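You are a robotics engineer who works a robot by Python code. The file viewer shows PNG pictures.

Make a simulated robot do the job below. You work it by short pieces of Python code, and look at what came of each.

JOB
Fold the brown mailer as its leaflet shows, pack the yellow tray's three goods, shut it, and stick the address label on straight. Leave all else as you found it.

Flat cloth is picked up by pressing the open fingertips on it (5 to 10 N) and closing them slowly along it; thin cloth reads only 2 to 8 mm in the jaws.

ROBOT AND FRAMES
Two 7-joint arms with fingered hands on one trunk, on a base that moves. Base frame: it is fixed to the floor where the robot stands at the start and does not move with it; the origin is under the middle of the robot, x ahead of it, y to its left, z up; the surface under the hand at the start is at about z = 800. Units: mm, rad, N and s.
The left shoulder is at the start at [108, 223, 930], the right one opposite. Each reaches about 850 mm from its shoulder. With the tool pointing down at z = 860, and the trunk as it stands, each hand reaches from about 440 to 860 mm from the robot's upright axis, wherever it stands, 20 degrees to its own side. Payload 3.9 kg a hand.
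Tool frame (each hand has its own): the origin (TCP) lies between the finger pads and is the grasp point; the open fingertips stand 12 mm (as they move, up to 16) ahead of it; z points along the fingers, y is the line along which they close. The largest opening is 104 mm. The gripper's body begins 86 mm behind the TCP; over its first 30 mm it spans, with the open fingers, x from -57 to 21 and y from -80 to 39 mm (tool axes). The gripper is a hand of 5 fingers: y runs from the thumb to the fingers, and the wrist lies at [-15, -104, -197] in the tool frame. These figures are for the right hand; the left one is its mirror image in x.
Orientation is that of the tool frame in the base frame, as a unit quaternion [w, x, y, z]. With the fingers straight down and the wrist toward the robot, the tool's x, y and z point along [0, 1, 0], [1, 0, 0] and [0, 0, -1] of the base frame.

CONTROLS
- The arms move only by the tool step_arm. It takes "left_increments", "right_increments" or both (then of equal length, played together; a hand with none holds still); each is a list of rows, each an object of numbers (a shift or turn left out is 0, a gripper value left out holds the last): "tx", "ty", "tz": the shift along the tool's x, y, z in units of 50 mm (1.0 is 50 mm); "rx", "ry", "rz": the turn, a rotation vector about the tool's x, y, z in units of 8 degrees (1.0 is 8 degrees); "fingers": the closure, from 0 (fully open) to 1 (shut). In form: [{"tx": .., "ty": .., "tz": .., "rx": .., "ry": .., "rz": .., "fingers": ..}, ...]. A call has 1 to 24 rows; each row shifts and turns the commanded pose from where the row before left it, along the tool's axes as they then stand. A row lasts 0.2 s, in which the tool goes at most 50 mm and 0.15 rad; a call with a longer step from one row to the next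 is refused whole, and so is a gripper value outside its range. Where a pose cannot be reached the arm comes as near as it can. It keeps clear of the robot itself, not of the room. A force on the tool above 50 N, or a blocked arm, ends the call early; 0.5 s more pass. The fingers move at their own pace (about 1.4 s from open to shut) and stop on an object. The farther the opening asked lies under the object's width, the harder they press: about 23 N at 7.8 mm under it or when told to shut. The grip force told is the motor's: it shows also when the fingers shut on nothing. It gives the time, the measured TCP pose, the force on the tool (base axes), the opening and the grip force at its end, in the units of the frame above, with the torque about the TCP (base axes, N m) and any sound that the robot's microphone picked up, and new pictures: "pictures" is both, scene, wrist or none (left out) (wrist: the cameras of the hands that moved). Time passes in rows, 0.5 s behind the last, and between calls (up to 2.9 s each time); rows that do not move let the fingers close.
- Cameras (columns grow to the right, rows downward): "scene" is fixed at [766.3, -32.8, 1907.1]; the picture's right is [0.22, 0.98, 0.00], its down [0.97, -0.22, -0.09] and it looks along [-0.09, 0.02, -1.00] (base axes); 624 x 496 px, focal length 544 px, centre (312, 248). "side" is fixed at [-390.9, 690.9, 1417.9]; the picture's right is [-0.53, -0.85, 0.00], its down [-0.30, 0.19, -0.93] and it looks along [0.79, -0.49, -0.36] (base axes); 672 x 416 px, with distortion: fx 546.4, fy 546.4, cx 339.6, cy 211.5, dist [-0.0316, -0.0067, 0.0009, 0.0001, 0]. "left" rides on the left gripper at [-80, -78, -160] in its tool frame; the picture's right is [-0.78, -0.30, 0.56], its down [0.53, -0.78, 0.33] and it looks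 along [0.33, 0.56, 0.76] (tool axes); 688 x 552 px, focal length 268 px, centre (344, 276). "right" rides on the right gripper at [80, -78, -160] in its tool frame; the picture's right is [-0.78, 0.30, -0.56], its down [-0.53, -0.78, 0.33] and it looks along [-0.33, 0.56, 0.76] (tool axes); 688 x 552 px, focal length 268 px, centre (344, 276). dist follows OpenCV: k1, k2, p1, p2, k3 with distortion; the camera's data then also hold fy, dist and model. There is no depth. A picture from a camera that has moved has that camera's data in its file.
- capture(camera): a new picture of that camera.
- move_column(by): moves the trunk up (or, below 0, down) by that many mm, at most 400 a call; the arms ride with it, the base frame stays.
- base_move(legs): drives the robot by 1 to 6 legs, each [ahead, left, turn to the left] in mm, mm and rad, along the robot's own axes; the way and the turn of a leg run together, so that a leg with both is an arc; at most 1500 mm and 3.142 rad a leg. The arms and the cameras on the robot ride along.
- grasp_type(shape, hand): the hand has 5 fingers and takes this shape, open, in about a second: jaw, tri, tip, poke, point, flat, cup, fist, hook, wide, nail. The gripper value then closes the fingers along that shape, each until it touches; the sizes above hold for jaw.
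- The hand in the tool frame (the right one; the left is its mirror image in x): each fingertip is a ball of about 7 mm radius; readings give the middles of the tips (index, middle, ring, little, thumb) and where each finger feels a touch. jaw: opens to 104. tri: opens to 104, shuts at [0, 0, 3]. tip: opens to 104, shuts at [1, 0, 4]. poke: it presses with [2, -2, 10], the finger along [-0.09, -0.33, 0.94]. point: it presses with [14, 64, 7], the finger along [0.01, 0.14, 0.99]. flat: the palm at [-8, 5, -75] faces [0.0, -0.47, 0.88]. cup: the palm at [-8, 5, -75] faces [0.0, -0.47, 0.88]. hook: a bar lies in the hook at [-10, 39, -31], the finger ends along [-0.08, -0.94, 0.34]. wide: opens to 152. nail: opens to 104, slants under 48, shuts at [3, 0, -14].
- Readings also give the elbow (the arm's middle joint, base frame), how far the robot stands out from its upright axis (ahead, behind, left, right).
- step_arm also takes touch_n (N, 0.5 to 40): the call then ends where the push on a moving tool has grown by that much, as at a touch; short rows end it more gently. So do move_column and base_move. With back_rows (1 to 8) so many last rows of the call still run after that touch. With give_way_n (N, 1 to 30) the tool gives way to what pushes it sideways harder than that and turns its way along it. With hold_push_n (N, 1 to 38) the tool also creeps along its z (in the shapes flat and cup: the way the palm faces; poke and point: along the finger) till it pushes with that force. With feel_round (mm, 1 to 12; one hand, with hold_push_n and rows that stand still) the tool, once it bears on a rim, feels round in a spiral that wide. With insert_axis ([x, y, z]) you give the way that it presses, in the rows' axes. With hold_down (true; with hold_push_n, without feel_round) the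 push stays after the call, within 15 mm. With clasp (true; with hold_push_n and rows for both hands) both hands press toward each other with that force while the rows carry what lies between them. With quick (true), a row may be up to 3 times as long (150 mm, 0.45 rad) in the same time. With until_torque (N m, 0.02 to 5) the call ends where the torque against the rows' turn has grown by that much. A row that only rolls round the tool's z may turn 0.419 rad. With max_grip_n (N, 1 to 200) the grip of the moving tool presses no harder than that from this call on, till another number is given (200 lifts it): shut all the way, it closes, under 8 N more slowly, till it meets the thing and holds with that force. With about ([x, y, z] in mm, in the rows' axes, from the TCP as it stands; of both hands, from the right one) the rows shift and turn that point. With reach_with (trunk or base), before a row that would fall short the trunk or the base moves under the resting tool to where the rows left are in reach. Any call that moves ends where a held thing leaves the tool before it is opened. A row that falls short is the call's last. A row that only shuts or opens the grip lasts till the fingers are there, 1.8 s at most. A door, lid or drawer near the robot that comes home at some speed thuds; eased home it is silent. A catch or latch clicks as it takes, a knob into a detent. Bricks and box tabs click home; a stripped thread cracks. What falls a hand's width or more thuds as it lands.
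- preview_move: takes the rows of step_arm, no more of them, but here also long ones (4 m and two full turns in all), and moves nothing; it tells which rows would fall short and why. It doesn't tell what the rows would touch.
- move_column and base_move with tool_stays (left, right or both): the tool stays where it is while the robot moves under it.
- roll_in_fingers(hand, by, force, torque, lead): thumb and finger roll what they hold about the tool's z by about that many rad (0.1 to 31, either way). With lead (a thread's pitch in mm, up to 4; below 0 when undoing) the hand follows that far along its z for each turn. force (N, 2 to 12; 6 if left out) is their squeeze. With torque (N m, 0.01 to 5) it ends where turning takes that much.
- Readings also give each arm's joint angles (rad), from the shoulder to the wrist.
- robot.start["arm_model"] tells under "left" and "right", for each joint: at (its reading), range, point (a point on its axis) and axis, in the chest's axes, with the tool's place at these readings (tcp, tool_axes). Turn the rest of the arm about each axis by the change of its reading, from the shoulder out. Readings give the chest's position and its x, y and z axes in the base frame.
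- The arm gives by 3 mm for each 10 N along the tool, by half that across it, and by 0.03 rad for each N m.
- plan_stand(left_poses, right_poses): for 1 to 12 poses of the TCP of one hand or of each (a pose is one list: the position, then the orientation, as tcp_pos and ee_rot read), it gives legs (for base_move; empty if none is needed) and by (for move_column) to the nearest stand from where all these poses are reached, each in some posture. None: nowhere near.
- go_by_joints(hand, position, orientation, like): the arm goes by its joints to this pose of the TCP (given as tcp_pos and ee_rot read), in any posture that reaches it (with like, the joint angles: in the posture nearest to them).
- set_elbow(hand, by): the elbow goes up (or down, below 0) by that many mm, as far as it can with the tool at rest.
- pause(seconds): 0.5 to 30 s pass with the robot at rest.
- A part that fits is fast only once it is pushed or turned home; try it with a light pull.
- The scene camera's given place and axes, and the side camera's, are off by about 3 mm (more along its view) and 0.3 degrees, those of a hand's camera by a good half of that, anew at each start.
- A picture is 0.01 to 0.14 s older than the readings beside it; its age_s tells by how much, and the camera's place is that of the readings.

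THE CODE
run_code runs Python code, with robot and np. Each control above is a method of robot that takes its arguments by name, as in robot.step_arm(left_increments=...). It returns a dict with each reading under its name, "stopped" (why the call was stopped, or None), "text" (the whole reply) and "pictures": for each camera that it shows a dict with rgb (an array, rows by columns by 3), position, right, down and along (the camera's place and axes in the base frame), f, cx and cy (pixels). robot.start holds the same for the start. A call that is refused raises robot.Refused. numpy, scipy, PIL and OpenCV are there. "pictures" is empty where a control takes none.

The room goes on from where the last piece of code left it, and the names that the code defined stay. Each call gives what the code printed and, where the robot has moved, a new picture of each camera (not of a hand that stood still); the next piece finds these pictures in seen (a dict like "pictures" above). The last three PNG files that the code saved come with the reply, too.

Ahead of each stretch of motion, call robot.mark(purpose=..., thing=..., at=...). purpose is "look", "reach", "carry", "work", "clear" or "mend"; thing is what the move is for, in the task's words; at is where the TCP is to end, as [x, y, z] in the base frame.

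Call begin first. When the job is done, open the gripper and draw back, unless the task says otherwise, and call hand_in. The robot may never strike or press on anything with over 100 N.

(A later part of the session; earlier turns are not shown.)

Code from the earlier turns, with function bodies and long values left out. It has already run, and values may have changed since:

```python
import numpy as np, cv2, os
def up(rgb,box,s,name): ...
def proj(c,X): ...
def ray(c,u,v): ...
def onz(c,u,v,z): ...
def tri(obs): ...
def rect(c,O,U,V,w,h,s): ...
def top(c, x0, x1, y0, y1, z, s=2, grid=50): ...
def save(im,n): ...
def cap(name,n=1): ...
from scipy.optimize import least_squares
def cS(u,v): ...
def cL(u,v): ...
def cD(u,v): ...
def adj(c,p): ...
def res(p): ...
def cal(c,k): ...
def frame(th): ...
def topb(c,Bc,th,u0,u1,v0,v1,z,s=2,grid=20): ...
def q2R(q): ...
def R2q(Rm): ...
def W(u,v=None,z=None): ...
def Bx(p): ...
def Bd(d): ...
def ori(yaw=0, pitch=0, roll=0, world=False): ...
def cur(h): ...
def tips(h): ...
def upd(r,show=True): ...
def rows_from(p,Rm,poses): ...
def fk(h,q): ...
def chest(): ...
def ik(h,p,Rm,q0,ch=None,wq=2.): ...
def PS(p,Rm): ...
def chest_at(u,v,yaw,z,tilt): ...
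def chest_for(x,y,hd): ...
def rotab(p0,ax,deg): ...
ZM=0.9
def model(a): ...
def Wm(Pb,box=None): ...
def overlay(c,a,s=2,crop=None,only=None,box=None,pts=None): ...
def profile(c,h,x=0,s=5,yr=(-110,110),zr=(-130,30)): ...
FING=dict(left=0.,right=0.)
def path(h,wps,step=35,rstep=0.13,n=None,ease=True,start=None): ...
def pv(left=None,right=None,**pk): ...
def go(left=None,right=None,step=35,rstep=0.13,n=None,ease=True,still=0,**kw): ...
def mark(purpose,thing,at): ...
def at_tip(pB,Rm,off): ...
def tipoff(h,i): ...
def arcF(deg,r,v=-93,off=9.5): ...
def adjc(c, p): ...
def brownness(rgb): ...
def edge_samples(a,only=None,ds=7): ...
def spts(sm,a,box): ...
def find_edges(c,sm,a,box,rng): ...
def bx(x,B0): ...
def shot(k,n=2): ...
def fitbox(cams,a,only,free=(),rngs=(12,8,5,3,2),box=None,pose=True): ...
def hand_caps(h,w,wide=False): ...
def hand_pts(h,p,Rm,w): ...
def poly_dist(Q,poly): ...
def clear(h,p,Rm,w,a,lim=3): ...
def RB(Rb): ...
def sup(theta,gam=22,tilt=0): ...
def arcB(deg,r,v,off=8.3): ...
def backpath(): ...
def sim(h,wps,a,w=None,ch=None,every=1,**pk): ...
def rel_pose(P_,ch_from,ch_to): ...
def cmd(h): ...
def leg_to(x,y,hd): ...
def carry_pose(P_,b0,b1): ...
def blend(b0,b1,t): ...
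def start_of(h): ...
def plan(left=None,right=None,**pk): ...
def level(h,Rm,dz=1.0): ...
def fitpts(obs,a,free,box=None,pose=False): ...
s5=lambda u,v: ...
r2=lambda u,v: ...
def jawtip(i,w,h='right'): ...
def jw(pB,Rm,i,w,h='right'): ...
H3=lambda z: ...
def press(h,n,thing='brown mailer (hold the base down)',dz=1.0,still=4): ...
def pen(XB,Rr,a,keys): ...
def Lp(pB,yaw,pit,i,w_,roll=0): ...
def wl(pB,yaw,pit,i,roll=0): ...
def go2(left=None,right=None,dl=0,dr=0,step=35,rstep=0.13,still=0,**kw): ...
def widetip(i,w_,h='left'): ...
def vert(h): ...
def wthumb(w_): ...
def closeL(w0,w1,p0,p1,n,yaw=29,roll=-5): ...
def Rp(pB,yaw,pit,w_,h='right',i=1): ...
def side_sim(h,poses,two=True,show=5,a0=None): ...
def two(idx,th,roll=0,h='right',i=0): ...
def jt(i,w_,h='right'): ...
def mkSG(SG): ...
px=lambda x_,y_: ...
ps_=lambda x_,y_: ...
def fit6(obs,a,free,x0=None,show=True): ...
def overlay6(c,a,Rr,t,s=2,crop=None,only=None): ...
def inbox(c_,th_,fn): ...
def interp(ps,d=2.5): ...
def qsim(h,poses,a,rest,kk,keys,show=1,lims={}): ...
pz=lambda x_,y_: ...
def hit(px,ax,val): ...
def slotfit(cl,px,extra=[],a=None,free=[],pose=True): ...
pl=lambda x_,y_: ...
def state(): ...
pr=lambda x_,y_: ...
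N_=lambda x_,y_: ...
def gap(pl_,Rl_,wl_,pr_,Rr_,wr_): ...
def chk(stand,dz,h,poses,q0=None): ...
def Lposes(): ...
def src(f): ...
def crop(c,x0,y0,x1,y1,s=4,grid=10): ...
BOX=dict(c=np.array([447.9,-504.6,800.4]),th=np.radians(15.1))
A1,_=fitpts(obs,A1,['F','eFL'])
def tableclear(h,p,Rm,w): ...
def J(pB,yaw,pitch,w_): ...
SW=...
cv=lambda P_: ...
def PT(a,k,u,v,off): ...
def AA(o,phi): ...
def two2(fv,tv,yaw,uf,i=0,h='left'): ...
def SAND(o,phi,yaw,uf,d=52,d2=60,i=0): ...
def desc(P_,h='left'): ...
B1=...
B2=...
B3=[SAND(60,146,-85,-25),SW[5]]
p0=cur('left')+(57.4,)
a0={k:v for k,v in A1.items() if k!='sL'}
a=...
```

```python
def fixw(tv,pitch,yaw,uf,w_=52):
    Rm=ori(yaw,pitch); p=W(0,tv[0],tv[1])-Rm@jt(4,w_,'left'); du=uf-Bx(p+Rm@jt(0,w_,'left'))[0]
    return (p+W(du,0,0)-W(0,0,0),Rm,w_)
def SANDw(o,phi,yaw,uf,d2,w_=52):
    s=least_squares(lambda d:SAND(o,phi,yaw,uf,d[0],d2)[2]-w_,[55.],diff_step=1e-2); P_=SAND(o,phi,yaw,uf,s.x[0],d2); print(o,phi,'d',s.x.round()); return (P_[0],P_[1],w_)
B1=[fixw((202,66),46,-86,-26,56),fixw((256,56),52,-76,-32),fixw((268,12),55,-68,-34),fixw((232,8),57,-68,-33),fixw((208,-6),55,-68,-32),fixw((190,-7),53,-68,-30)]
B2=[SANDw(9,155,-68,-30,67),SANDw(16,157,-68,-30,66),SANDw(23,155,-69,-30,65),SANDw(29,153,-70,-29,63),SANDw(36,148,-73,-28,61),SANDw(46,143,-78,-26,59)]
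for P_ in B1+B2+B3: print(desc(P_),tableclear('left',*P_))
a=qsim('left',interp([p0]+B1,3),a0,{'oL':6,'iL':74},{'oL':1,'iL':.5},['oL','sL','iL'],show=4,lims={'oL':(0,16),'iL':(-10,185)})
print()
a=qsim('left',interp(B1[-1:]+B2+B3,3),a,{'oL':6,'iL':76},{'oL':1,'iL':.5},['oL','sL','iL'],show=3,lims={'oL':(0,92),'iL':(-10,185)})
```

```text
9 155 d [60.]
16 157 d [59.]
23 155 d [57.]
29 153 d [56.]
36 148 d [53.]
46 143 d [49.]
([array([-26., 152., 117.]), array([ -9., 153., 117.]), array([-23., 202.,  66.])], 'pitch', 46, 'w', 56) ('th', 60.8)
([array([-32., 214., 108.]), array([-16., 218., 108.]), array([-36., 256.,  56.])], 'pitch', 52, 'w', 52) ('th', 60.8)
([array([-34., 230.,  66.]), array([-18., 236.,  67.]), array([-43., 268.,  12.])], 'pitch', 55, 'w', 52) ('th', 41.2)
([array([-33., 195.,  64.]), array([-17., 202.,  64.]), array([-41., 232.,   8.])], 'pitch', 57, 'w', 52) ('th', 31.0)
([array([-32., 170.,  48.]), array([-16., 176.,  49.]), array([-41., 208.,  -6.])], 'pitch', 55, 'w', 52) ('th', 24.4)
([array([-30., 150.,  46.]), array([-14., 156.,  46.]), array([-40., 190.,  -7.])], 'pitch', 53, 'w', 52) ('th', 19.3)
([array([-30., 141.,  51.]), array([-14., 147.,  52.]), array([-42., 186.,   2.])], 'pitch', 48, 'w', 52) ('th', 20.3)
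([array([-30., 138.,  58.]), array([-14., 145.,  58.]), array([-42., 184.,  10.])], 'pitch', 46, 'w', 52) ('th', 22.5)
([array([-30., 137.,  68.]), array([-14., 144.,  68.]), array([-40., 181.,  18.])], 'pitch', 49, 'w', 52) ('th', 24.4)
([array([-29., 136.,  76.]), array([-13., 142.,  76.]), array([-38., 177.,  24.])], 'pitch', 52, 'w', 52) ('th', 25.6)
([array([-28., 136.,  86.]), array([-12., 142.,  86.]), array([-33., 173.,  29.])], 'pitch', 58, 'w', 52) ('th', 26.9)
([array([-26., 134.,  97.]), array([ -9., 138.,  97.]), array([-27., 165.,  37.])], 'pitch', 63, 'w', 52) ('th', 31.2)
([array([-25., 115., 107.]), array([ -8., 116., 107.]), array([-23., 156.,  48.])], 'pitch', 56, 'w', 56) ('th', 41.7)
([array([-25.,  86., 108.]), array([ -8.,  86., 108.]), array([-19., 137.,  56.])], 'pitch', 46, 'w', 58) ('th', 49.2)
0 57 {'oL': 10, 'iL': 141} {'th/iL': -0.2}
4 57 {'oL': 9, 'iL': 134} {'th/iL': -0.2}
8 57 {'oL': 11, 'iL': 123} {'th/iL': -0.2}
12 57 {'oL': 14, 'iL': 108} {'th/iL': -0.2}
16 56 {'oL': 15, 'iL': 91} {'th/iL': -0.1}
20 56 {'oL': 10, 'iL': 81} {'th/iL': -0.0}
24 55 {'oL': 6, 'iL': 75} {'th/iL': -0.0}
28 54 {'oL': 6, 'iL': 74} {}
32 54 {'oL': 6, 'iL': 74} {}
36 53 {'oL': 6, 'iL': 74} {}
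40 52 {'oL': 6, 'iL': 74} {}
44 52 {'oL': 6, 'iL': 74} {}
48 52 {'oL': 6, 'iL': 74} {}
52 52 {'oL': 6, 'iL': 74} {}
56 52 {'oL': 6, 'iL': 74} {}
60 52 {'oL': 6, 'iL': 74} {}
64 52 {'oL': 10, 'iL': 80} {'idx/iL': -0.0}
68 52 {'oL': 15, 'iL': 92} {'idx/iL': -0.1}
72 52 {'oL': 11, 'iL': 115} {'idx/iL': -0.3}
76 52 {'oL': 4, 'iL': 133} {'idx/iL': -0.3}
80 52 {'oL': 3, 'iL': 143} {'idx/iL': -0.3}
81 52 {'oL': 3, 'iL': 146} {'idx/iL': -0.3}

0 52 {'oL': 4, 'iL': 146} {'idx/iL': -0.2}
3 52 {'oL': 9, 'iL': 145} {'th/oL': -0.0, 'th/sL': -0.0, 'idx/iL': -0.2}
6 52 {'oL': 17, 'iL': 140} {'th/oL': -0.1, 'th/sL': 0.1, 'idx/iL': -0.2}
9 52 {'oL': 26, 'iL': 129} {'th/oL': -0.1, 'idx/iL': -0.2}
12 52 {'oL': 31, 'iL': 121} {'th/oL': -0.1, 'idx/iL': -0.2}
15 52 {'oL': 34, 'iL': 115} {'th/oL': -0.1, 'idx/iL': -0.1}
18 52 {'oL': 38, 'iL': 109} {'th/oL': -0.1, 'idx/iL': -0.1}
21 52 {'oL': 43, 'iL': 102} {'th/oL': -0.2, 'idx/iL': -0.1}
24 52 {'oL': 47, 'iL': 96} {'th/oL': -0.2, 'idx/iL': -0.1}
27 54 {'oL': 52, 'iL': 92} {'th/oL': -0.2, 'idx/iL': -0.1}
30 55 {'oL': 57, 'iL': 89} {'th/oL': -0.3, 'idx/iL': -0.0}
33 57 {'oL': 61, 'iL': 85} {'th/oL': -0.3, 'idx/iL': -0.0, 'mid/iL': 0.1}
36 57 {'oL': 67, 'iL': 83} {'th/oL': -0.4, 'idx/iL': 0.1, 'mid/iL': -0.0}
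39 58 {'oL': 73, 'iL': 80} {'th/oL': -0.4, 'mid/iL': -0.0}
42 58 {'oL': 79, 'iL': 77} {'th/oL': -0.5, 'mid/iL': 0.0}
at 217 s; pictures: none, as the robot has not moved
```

```python
B1[0]=(B1[0][0],B1[0][1],58)
wp=[cv(P_) for P_ in B1]
mark('mend','brown mailer (take the left side wall between thumb and fingers)',wp[-1][0])
r=go(left=wp,step=24)
state()
cs=shot('scene'); cr=shot('right'); cl=shot('left')
a=dict(AA(4,149),eFL=82,eBL=82)
save(overlay(cs,a,5,crop=(40,110,180,230)),'a.png'); save(overlay(cl,a,1.5),'b.png'); save(overlay(cr,a,3,crop=(300,20,600,300)),'c.png')
```

```text
t 220.3 stopped: None
  l tcpB [-33.1 172.5  22.7] F [0.6 1.2 1.3] w 49.5 gf 0.0 idx [-31.2 153.8  42.1] th [-39.3 188.2  -4.9]
  r tcpB [-21.1 -90.8  15.1] F [-1.3 -0.1 22.5] w 53.9 gf 0.8 idx [-29.5 -57.7   9.9] th [ -18.2 -129.3   14. ]
   | left_touch: [[-8.7, 26.8, 10.5], -, -, -, -]
   | right_still pressing with: 22
   | right_touch: [[10.0, 35.5, 11.0], [-8.1, 31.2, 10.8], -, -, [2.9, -32.1, -56.8]]
   | left joints allow a turn about the tool's z of: [3.665, -4.189]
left tcp [-33.1 172.5  22.7] yaw -68.1 pitch 53.6 roll 0.2 [array([-31., 154.,  42.]), array([-15., 156.,  47.]), array([ -1., 164.,  50.]), array([  9., 178.,  58.]), array([-39., 188.,  -5.])]
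right tcp [-21.1 -90.8  15.1] yaw 93.7 pitch -2.9 roll -0.1 [array([-30., -58.,  10.]), array([-12., -58.,  11.]), array([  4., -61.,  14.]), array([ 19., -57.,  25.]), array([ -18., -129.,   14.])]
at 220 s; pictures: scene, left, side, a.png, b.png, c.png
```

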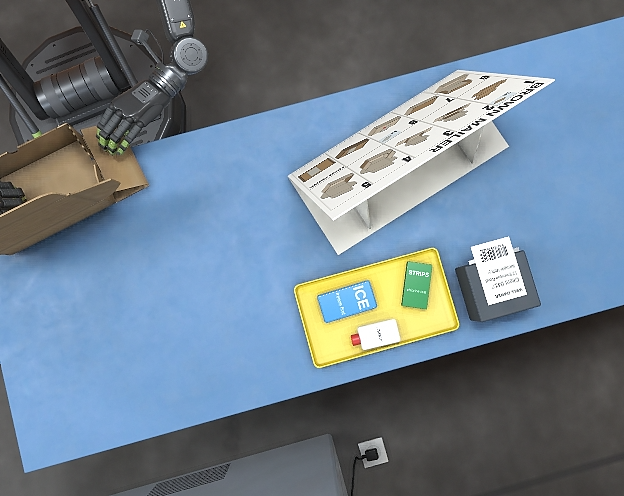

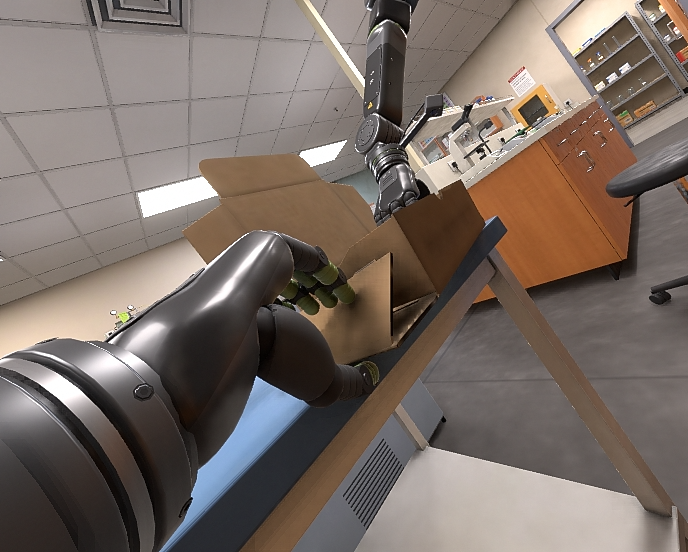

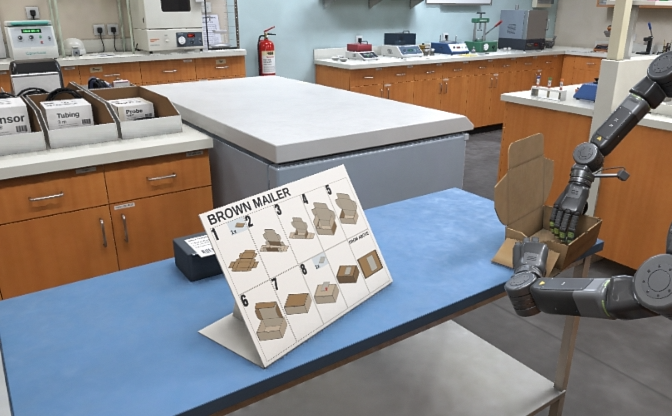

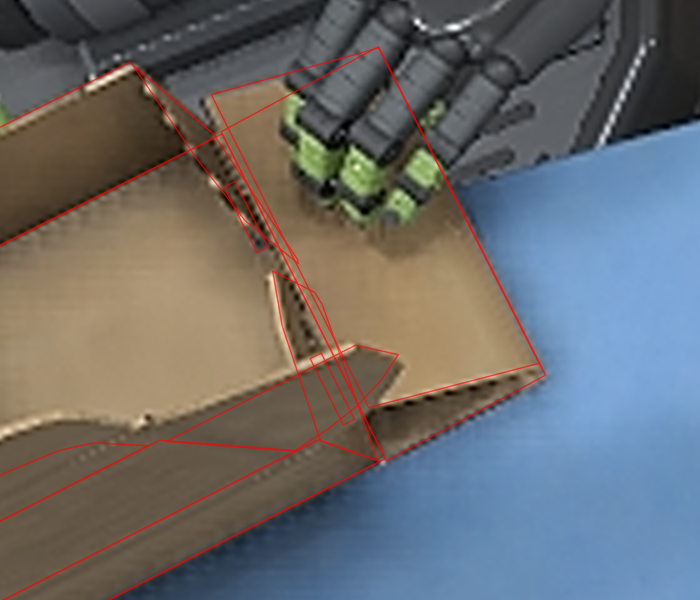

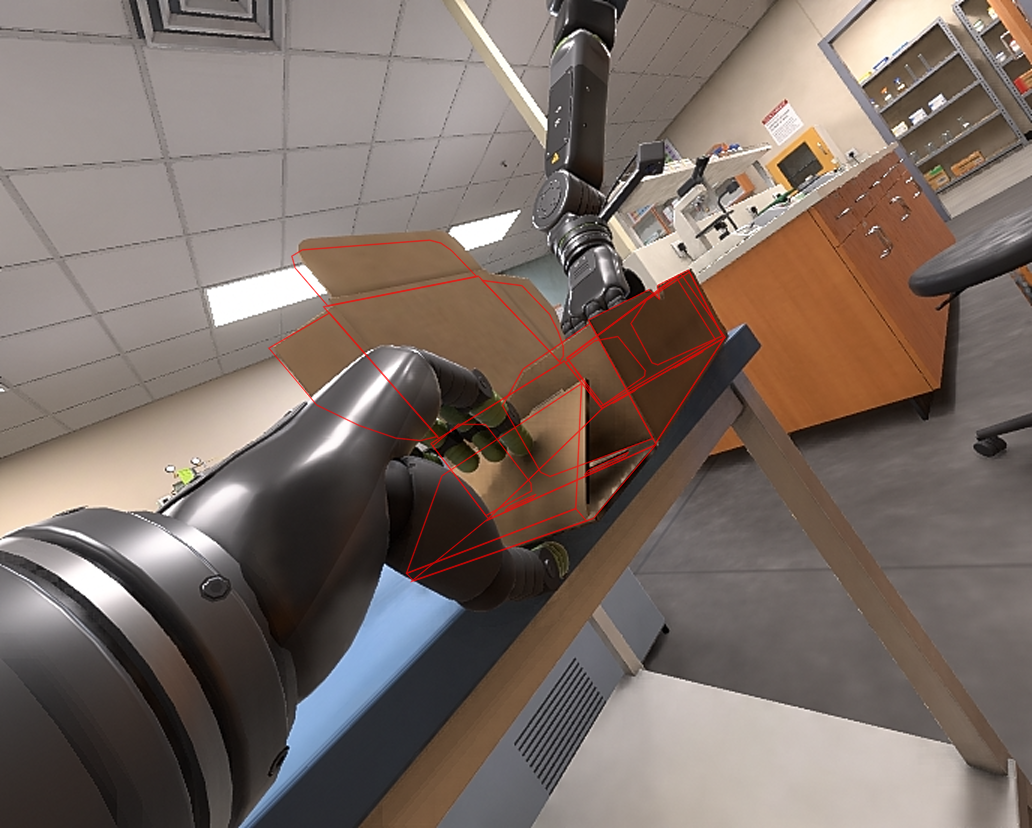

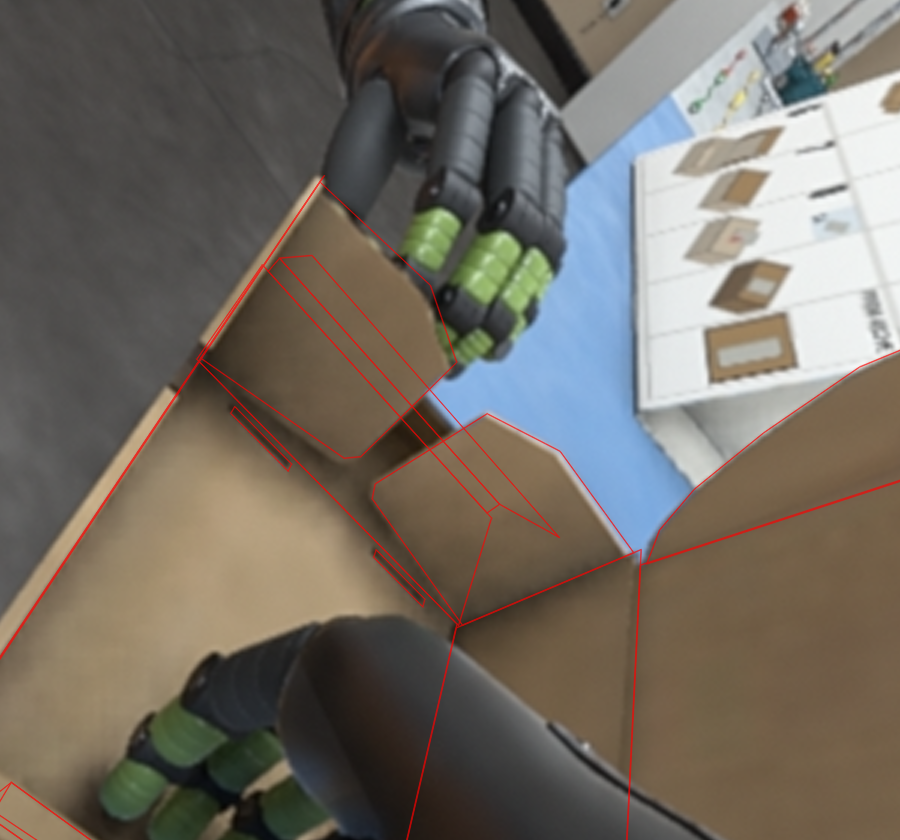

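```python
wp=[cv(P_) for P_ in B2[:5]]
mark('work','brown mailer (raise the left side wall)',wp[-1][0])
r=go(left=wp,step=9,rstep=.06)
state()
cs=shot('scene'); cr=shot('right'); cl=shot('left')
a=dict(AA(36,148),eFL=79,eBL=79)
save(overlay(cs,a,5,crop=(40,110,180,230)),'a.png'); save(overlay(cl,a,3,crop=(240,150,560,430)),'b.png'); save(overlay(cr,a,3,crop=(300,20,600,300)),'c.png')
```

```text
t 222.6 stopped: None
  l tcpB [-29.1 160.1  58.7] F [-1.3  3.5 -3. ] w 54.6 gf 0.1 idx [-28.4 138.5  85. ] th [-34.5 176.1  25.9]
  r tcpB [-20.2 -89.7  15.9] F [-0.1 -2.4 21.3] w 53.7 gf 0.2 idx [-28.4 -56.6  10.6] th [ -19.2 -127.5   14.9]
   | left_touch: [[-9.8, 36.5, 11.5], -, -, -, [-0.2, -31.6, 2.8]]
   | right_still pressing with: 22
   | right_touch: [[8.8, 35.3, 10.5], [-6.9, 30.0, 10.6], -, -, [1.6, -32.8, -57.0]]
   | left joints allow a turn about the tool's z of: [4.014, -4.014]
left tcp [-29.1 160.1  58.7] yaw -73.2 pitch 57.6 roll -0.1 [array([-28., 138.,  85.]), array([-13., 143.,  85.]), array([  2., 151.,  88.]), array([ 13., 164.,  95.]), array([-34., 176.,  26.])]
right tcp [-20.2 -89.7  15.9] yaw 93.4 pitch -3.1 roll -0.3 [array([-28., -57.,  11.]), array([-11., -57.,  12.]), array([  5., -60.,  15.]), array([ 20., -56.,  26.]), array([ -19., -127.,   15.])]
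at 223 s; pictures: scene, left, side, a.png, b.png, c.png
```

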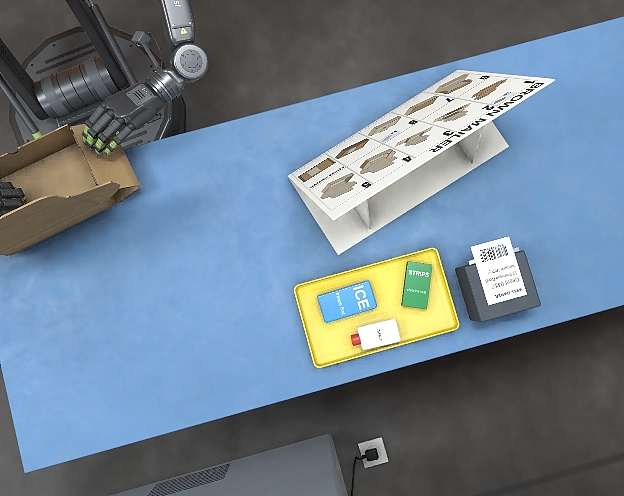

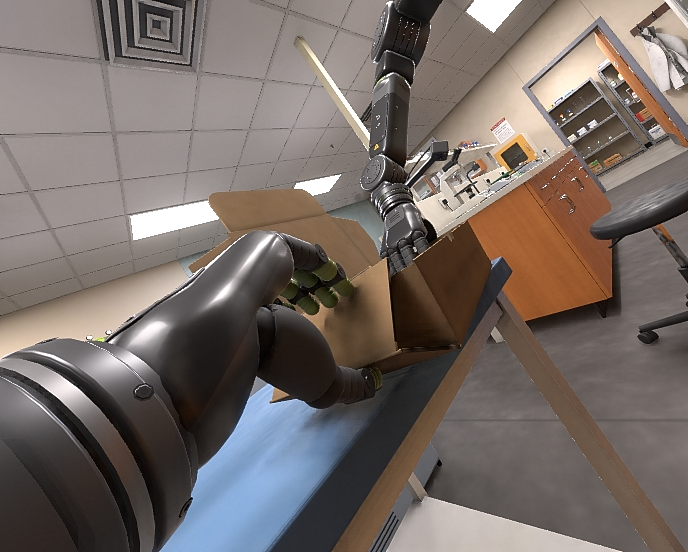

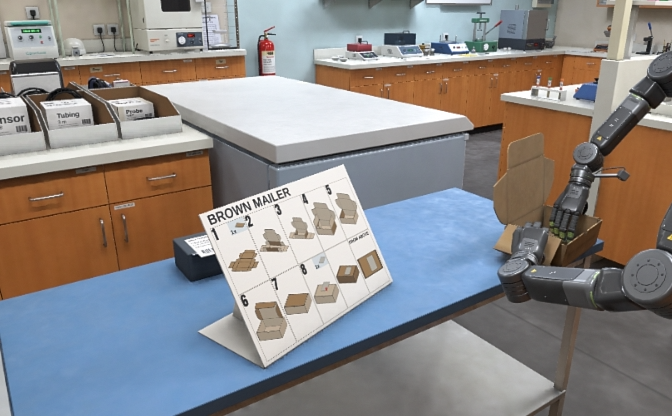

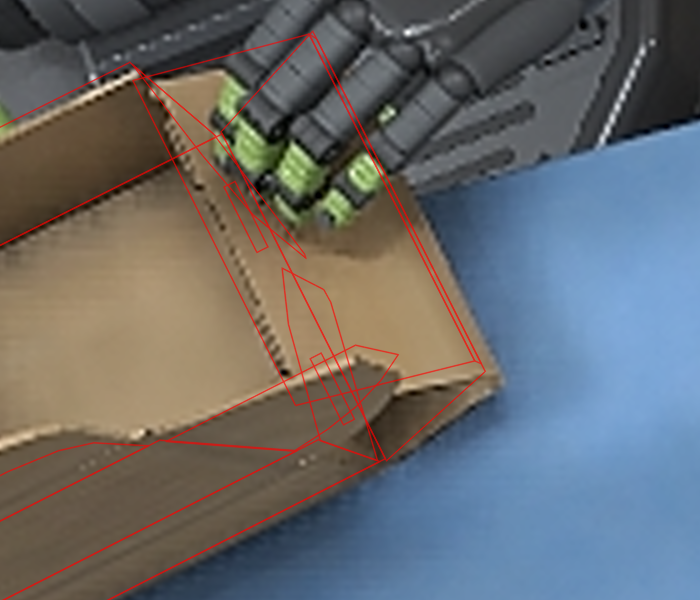

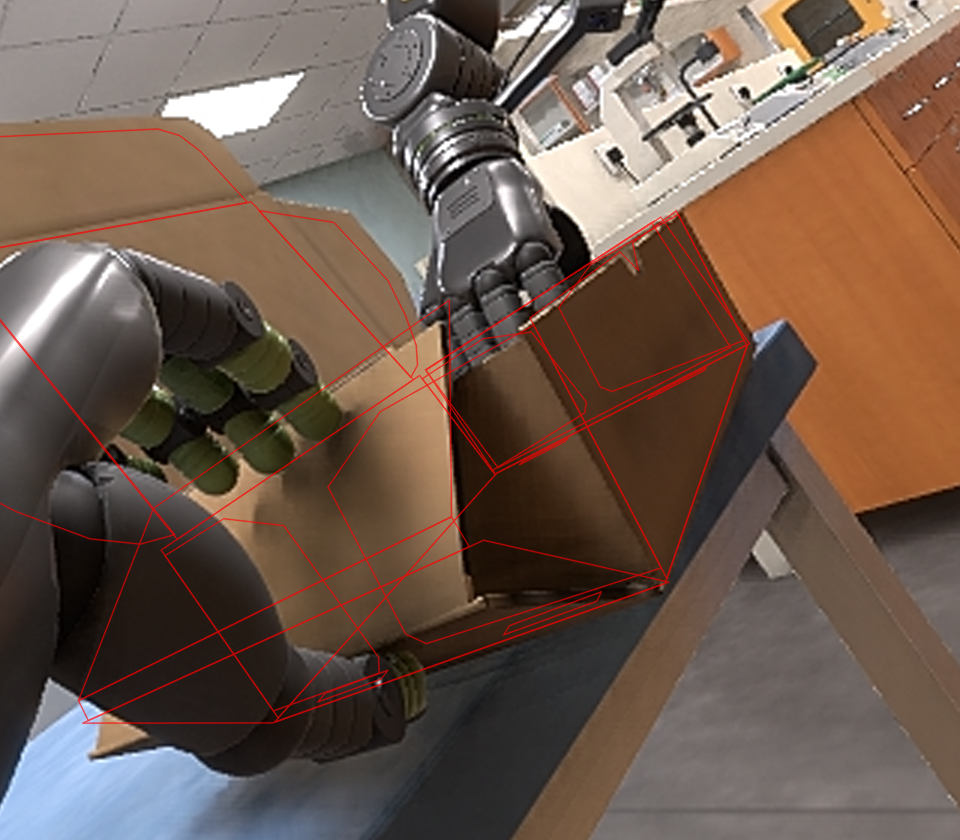

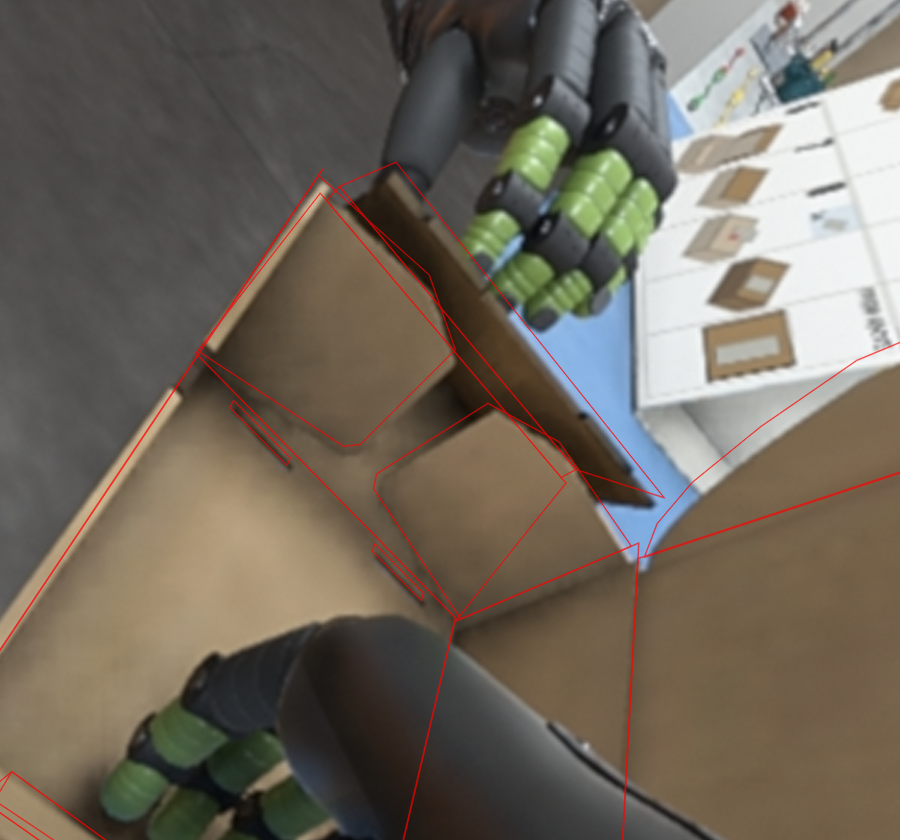

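```python
print(r['text'][:600])
save(crop(cl,330,200,510,410,5),'a.png'); save(crop(cr,350,60,540,240,5),'b.png'); save(crop(cs,50,110,160,220,8),'c.png')
```

```text
t: 222.6
left_tcp_pos: [378.1, -357.6, 859.1]
left_ee_rot: [0.464, 0.843, 0.24, 0.131]
left_contact_force: [-2.2, 3.0, -3.0]
left_moment: [0.03, 0.03, -0.01]
left_grip_width: 54.6
left_finger_force: 0.1
left_shape: jaw
left_fingertips: [[-5.6, 33.4, 3.6], [10.7, 33.1, 3.4], [26.9, 34.0, -0.3], [41.6, 35.1, -12.4], [-0.5, -36.7, 3.3]]
left_touch: [[-9.8, 36.5, 11.5], -, -, -, [-0.2, -31.6, 2.8]]
left_joint angles: [0.023, 0.578, -0.358, 1.363, -0.693, 1.073, 1.129]
left_elbow: [-4.6, -174.5, 995.2]
right_tcp_pos: [451.8, -596.5, 816.3]
right_ee_rot: [0.007, -0.161, 0.987, -0.026]
right_contact_
at 223 s; pictures: a.png, b.png, c.png
```

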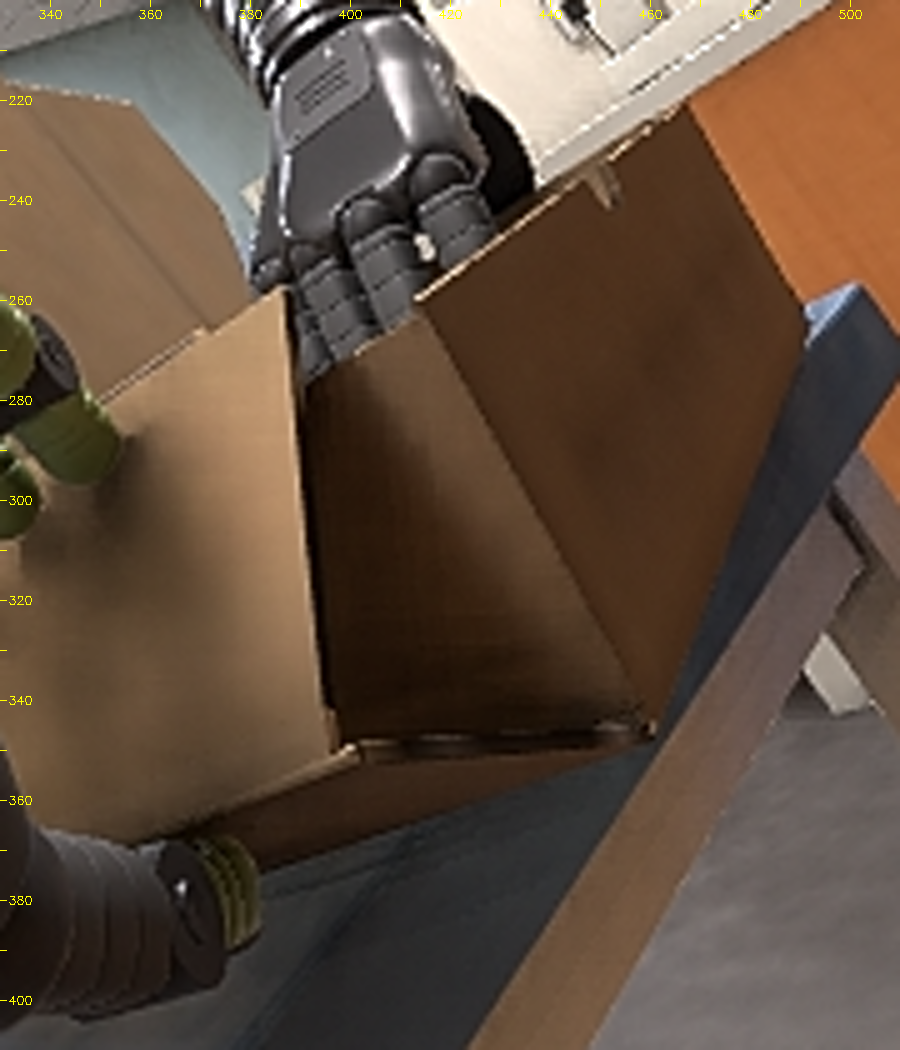

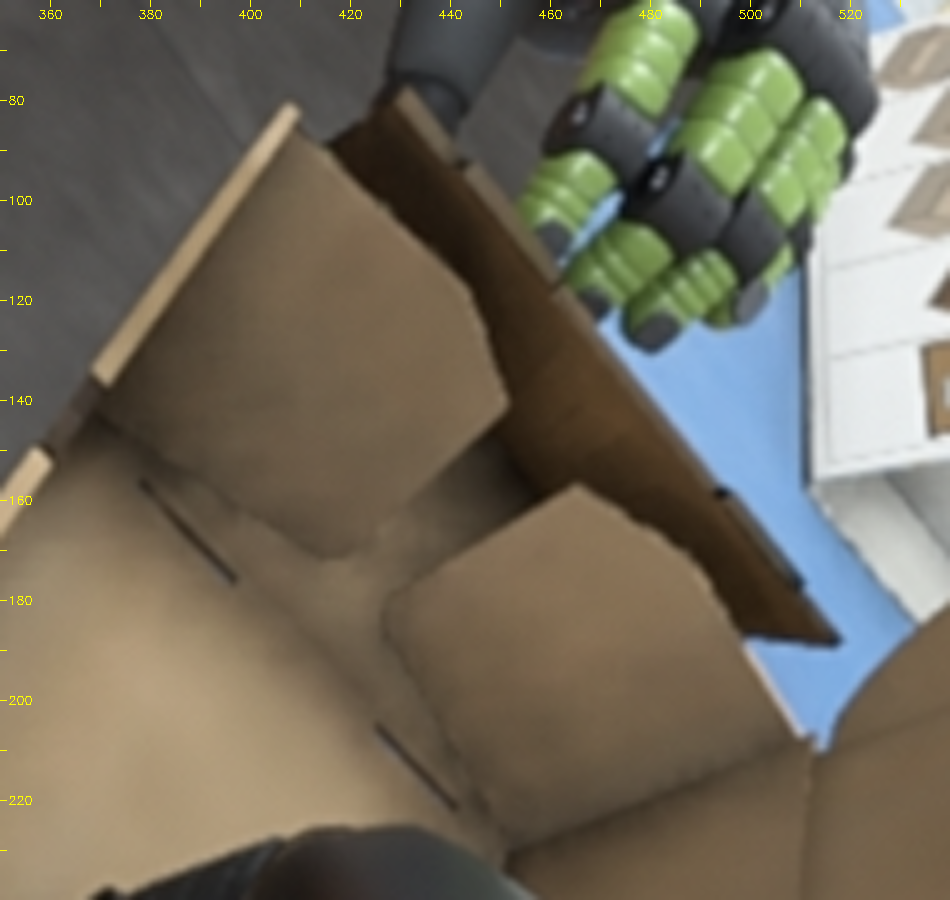

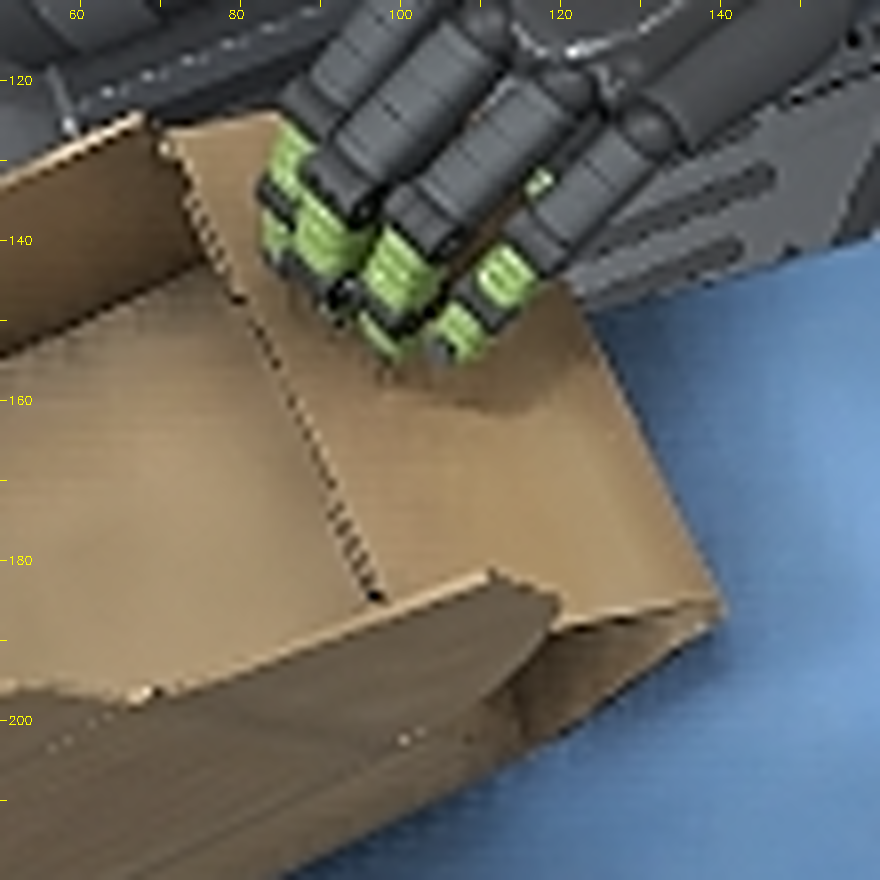

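```python
A_=lambda *x:np.array(x,float)
obs=[(cl,'oL',(-77.5,192),A_(401,350)),(cl,'oL',(-77.5,118),A_(460,346.5)),(cl,'iL',(-70.7,269.3),A_(387.3,258)),(cl,'F',(-149.5,115.5),A_(414,260)),(cl,'F',(-149.5,-115.5),A_(467,220.5)),(cl,'base',(-76.5,-118),A_(491,268)),
(cr,'F',(-149.5,115.5),A_(408.5,81.5)),(cr,'eFL',(-131.6,187.5),A_(451.5,141)),(cr,'eFL',(-144.6,162.5),A_(444,118)),(cr,'eBL',(131.6,187.5),A_(465.5,157.5)),(cr,'eBL',(144.6,162.5),A_(487,170.5)),(cr,'B',(150,115.5),A_(511.5,207.5)),(cr,'iL',(70.7,269.3),A_(518,188)),(cr,'iL',(-70.7,269.3),A_(431,78.5)),
(cr,'base',(-56,110),A_(378,156)),(cr,'base',(-25,110),A_(397,176.5)),(cr,'base',(25,110),A_(425,205)),(cr,'base',(56,110),A_(441.5,222)),
(cs,'oL',(77.5,192),A_(140.5,187)),(cs,'F',(-149.5,115.5),A_(67.5,124.7)),(cs,'iL',(-70.7,269.3),A_(70,126.5))]
a,Rr,t=fit6(obs,dict(AA(30,145),eFL=77,eBL=77),['oL','iL','sL','eFL','eBL','F','B'])
save(overlay6(cl,a,Rr,t,4,crop=(290,190,520,420)),'a.png'); save(overlay6(cr,a,Rr,t,4,crop=(330,50,560,270)),'b.png')
```

```text
t [ 0.8 -0.4 -2.9] rot [ 0.7  0.1 -0.9] {'oL': 28.7, 'iL': 113.3, 'sL': 96.9, 'eFL': 79.7, 'eBL': 77.1, 'F': 83.9, 'B': 85.1} [ 0.2 -0.3  0.6  0.8 -0.1  0.3 -0.3 -0.1  0.   2.1  0.5 -0.9  0.8 -0.6
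  0.6  0.6 -0.2 -1.2 -0.6 -0.4  1.   0.4  1.6 -1.8  0.2  0.3  0.4  0.2
 -0.3  1.6 -0.6  0.4 -0.6  0.7 -1.   0.3  0.1 -0.8 -0.4 -0.4  1.   0.3]
at 223 s; pictures: a.png, b.png
```

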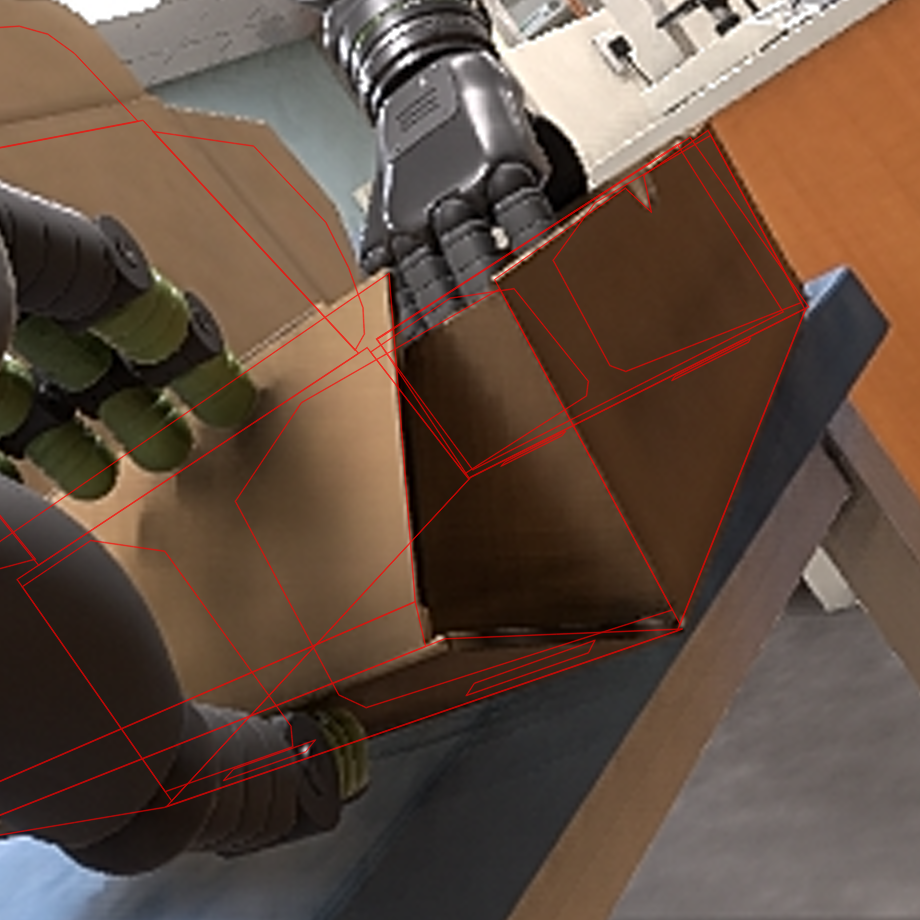

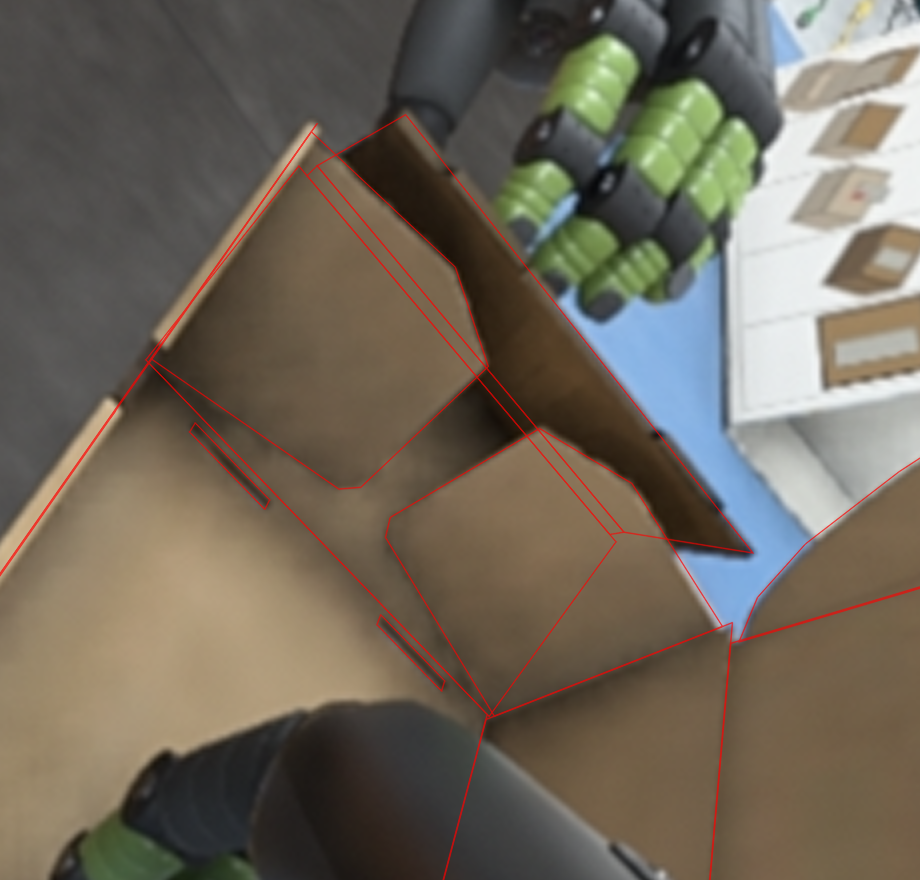

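```python
BOX=dict(c=W(0.8,-0.4,0),th=BOX['th']-np.radians(.7))
def TH(o,d2,pre=2.5): 
    o=np.radians(o); return np.array([118,1])+d2*np.array([np.cos(o),np.sin(o)])+(8-pre)*np.array([np.sin(o),-np.cos(o)])
def QQ(fv,o,yaw,uf,w_=52):
    s=least_squares(lambda d:two2(fv,TH(o,d[0]),yaw,uf)[2]-w_,[63.],diff_step=1e-2,bounds=(45,72)); P_=two2(fv,TH(o,s.x[0]),yaw,uf); print('o',o,'d2',s.x.round(),desc(P_),tableclear('left',*P_)); return (P_[0],P_[1],w_)
Q=[QQ((134,75),26.5,-74,-29),QQ((126.5,76.3),33,-76,-29),QQ((117.5,79),40,-79,-28),QQ((108,84),47,-82,-27)]
print(cmd('left')[0]-cur('left')[0])
```

```text
o 26.5 d2 [65.] ([array([-29., 134.,  75.]), array([-13., 139.,  75.]), array([-36., 179.,  25.])], 'pitch', 49, 'w', 52) ('th', 23.8)
o 33 d2 [68.] ([array([-29., 127.,  76.]), array([-13., 131.,  77.]), array([-36., 178.,  33.])], 'pitch', 41, 'w', 52) ('th', 30.8)
o 40 d2 [64.] ([array([-28., 117.,  79.]), array([-11., 121.,  79.]), array([-32., 171.,  38.])], 'pitch', 38, 'w', 52) ('th', 33.5)
o 47 d2 [54.] ([array([-27., 108.,  84.]), array([-10., 111.,  84.]), array([-28., 159.,  37.])], 'pitch', 44, 'w', 54) ('th', 30.5)
[ 2.08202653 -1.44096264 -1.23585748]
at 223 s; pictures: scene, side
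```

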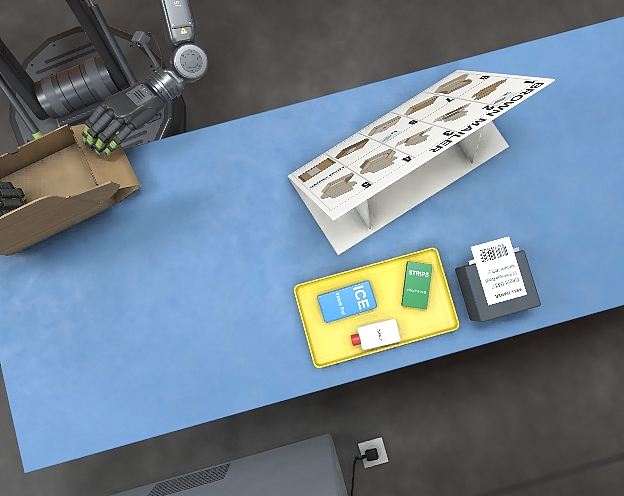

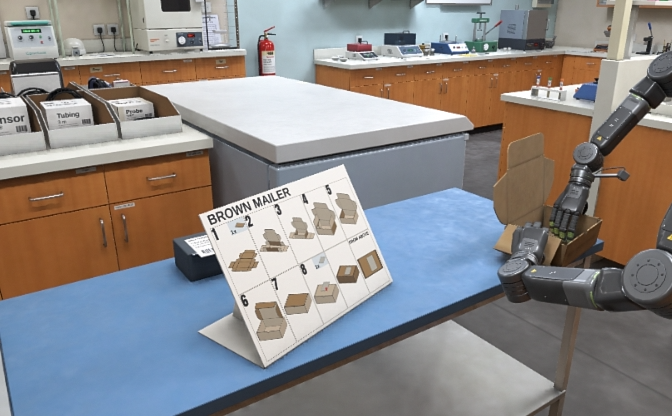

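```python
def Q2(fv,o,yaw,uf,d2=63,w_=52):
    P_=two2(fv,TH(o,d2),yaw,uf); print(o,desc(P_)); return (P_[0],P_[1],w_)
Q=[Q2((133.3,75.2),26.5,-74,-30),Q2((125,76.8),33,-76,-30),Q2((117.5,79),40,-79,-29),Q2((111.3,83),47,-82,-28)]
def goS(h,wps,start,**kw):
    pk={k:kw.pop(k) for k in list(kw) if k in('step','rstep','n','ease')}; still=kw.pop('still',0)
    rows,f=path(h,wps,start=start,**pk); r=upd(robot.step_arm(**{h+'_increments':rows+[{'tx':0.}]*still},**kw)); FING[h]=f; return r
mark('mend','brown mailer (free the left side wall from the ears and raise it)',Q[-1][0])
r=goS('left',[cv(P_) for P_ in Q],B2[4][:2],step=7,rstep=.055)
state()
cs=shot('scene'); cr=shot('right'); cl=shot('left')
a=dict(AA(47,163),eFL=90,eBL=90,sL=90)
save(overlay(cs,a,5,crop=(40,110,180,230)),'a.png'); save(overlay(cl,a,3,crop=(240,150,560,470)),'b.png'); save(overlay(cr,a,3,crop=(300,20,600,300)),'c.png')
```

```text
26.5 ([array([-30., 133.,  75.]), array([-14., 138.,  75.]), array([-36., 177.,  24.])], 'pitch', 50, 'w', 52)
33 ([array([-30., 125.,  77.]), array([-14., 129.,  77.]), array([-36., 174.,  31.])], 'pitch', 44, 'w', 52)
40 ([array([-29., 118.,  79.]), array([-12., 121.,  79.]), array([-33., 170.,  37.])], 'pitch', 39, 'w', 52)
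47 ([array([-28., 111.,  83.]), array([-11., 114.,  83.]), array([-29., 165.,  43.])], 'pitch', 37, 'w', 51)
t 225.0 stopped: None
  l tcpB [-26.5 143.7  65.8] F [-1.6  4.3  1.5] w 51.8 gf 0.2 idx [-29.1 115.7  81.8] th [-30.6 169.4  41.7]
  r tcpB [-19.9 -89.7  15.9] F [-1.2 -1.5 22.6] w 53.7 gf 0.4 idx [-28.5 -56.6  10.6] th [ -18.5 -127.4   14.8]
   | left_touch: [[-9.9, 32.8, 11.4], -, -, -, [-0.8, -28.6, 1.7]]
   | right_still pressing with: 22
   | right_touch: [[10.1, 35.3, 11.1], [-7.4, 30.9, 11.1], -, -, [1.6, -31.5, -56.9]]
   | left joints allow a turn about the tool's z of: [4.189, -0.698]
left tcp [-26.5 143.7  65.8] yaw -81.7 pitch 37.5 roll -0.5 [array([-29., 116.,  82.]), array([-12., 117.,  83.]), array([  4., 121.,  86.]), array([ 18., 129.,  97.]), array([-31., 169.,  42.])]
right tcp [-19.9 -89.7  15.9] yaw 94.0 pitch -3.0 roll -0.4 [array([-29., -57.,  11.]), array([-11., -57.,  12.]), array([  5., -59.,  15.]), array([ 20., -56.,  26.]), array([ -19., -127.,   15.])]
at 225 s; pictures: scene, left, side, a.png, b.png, c.png
```

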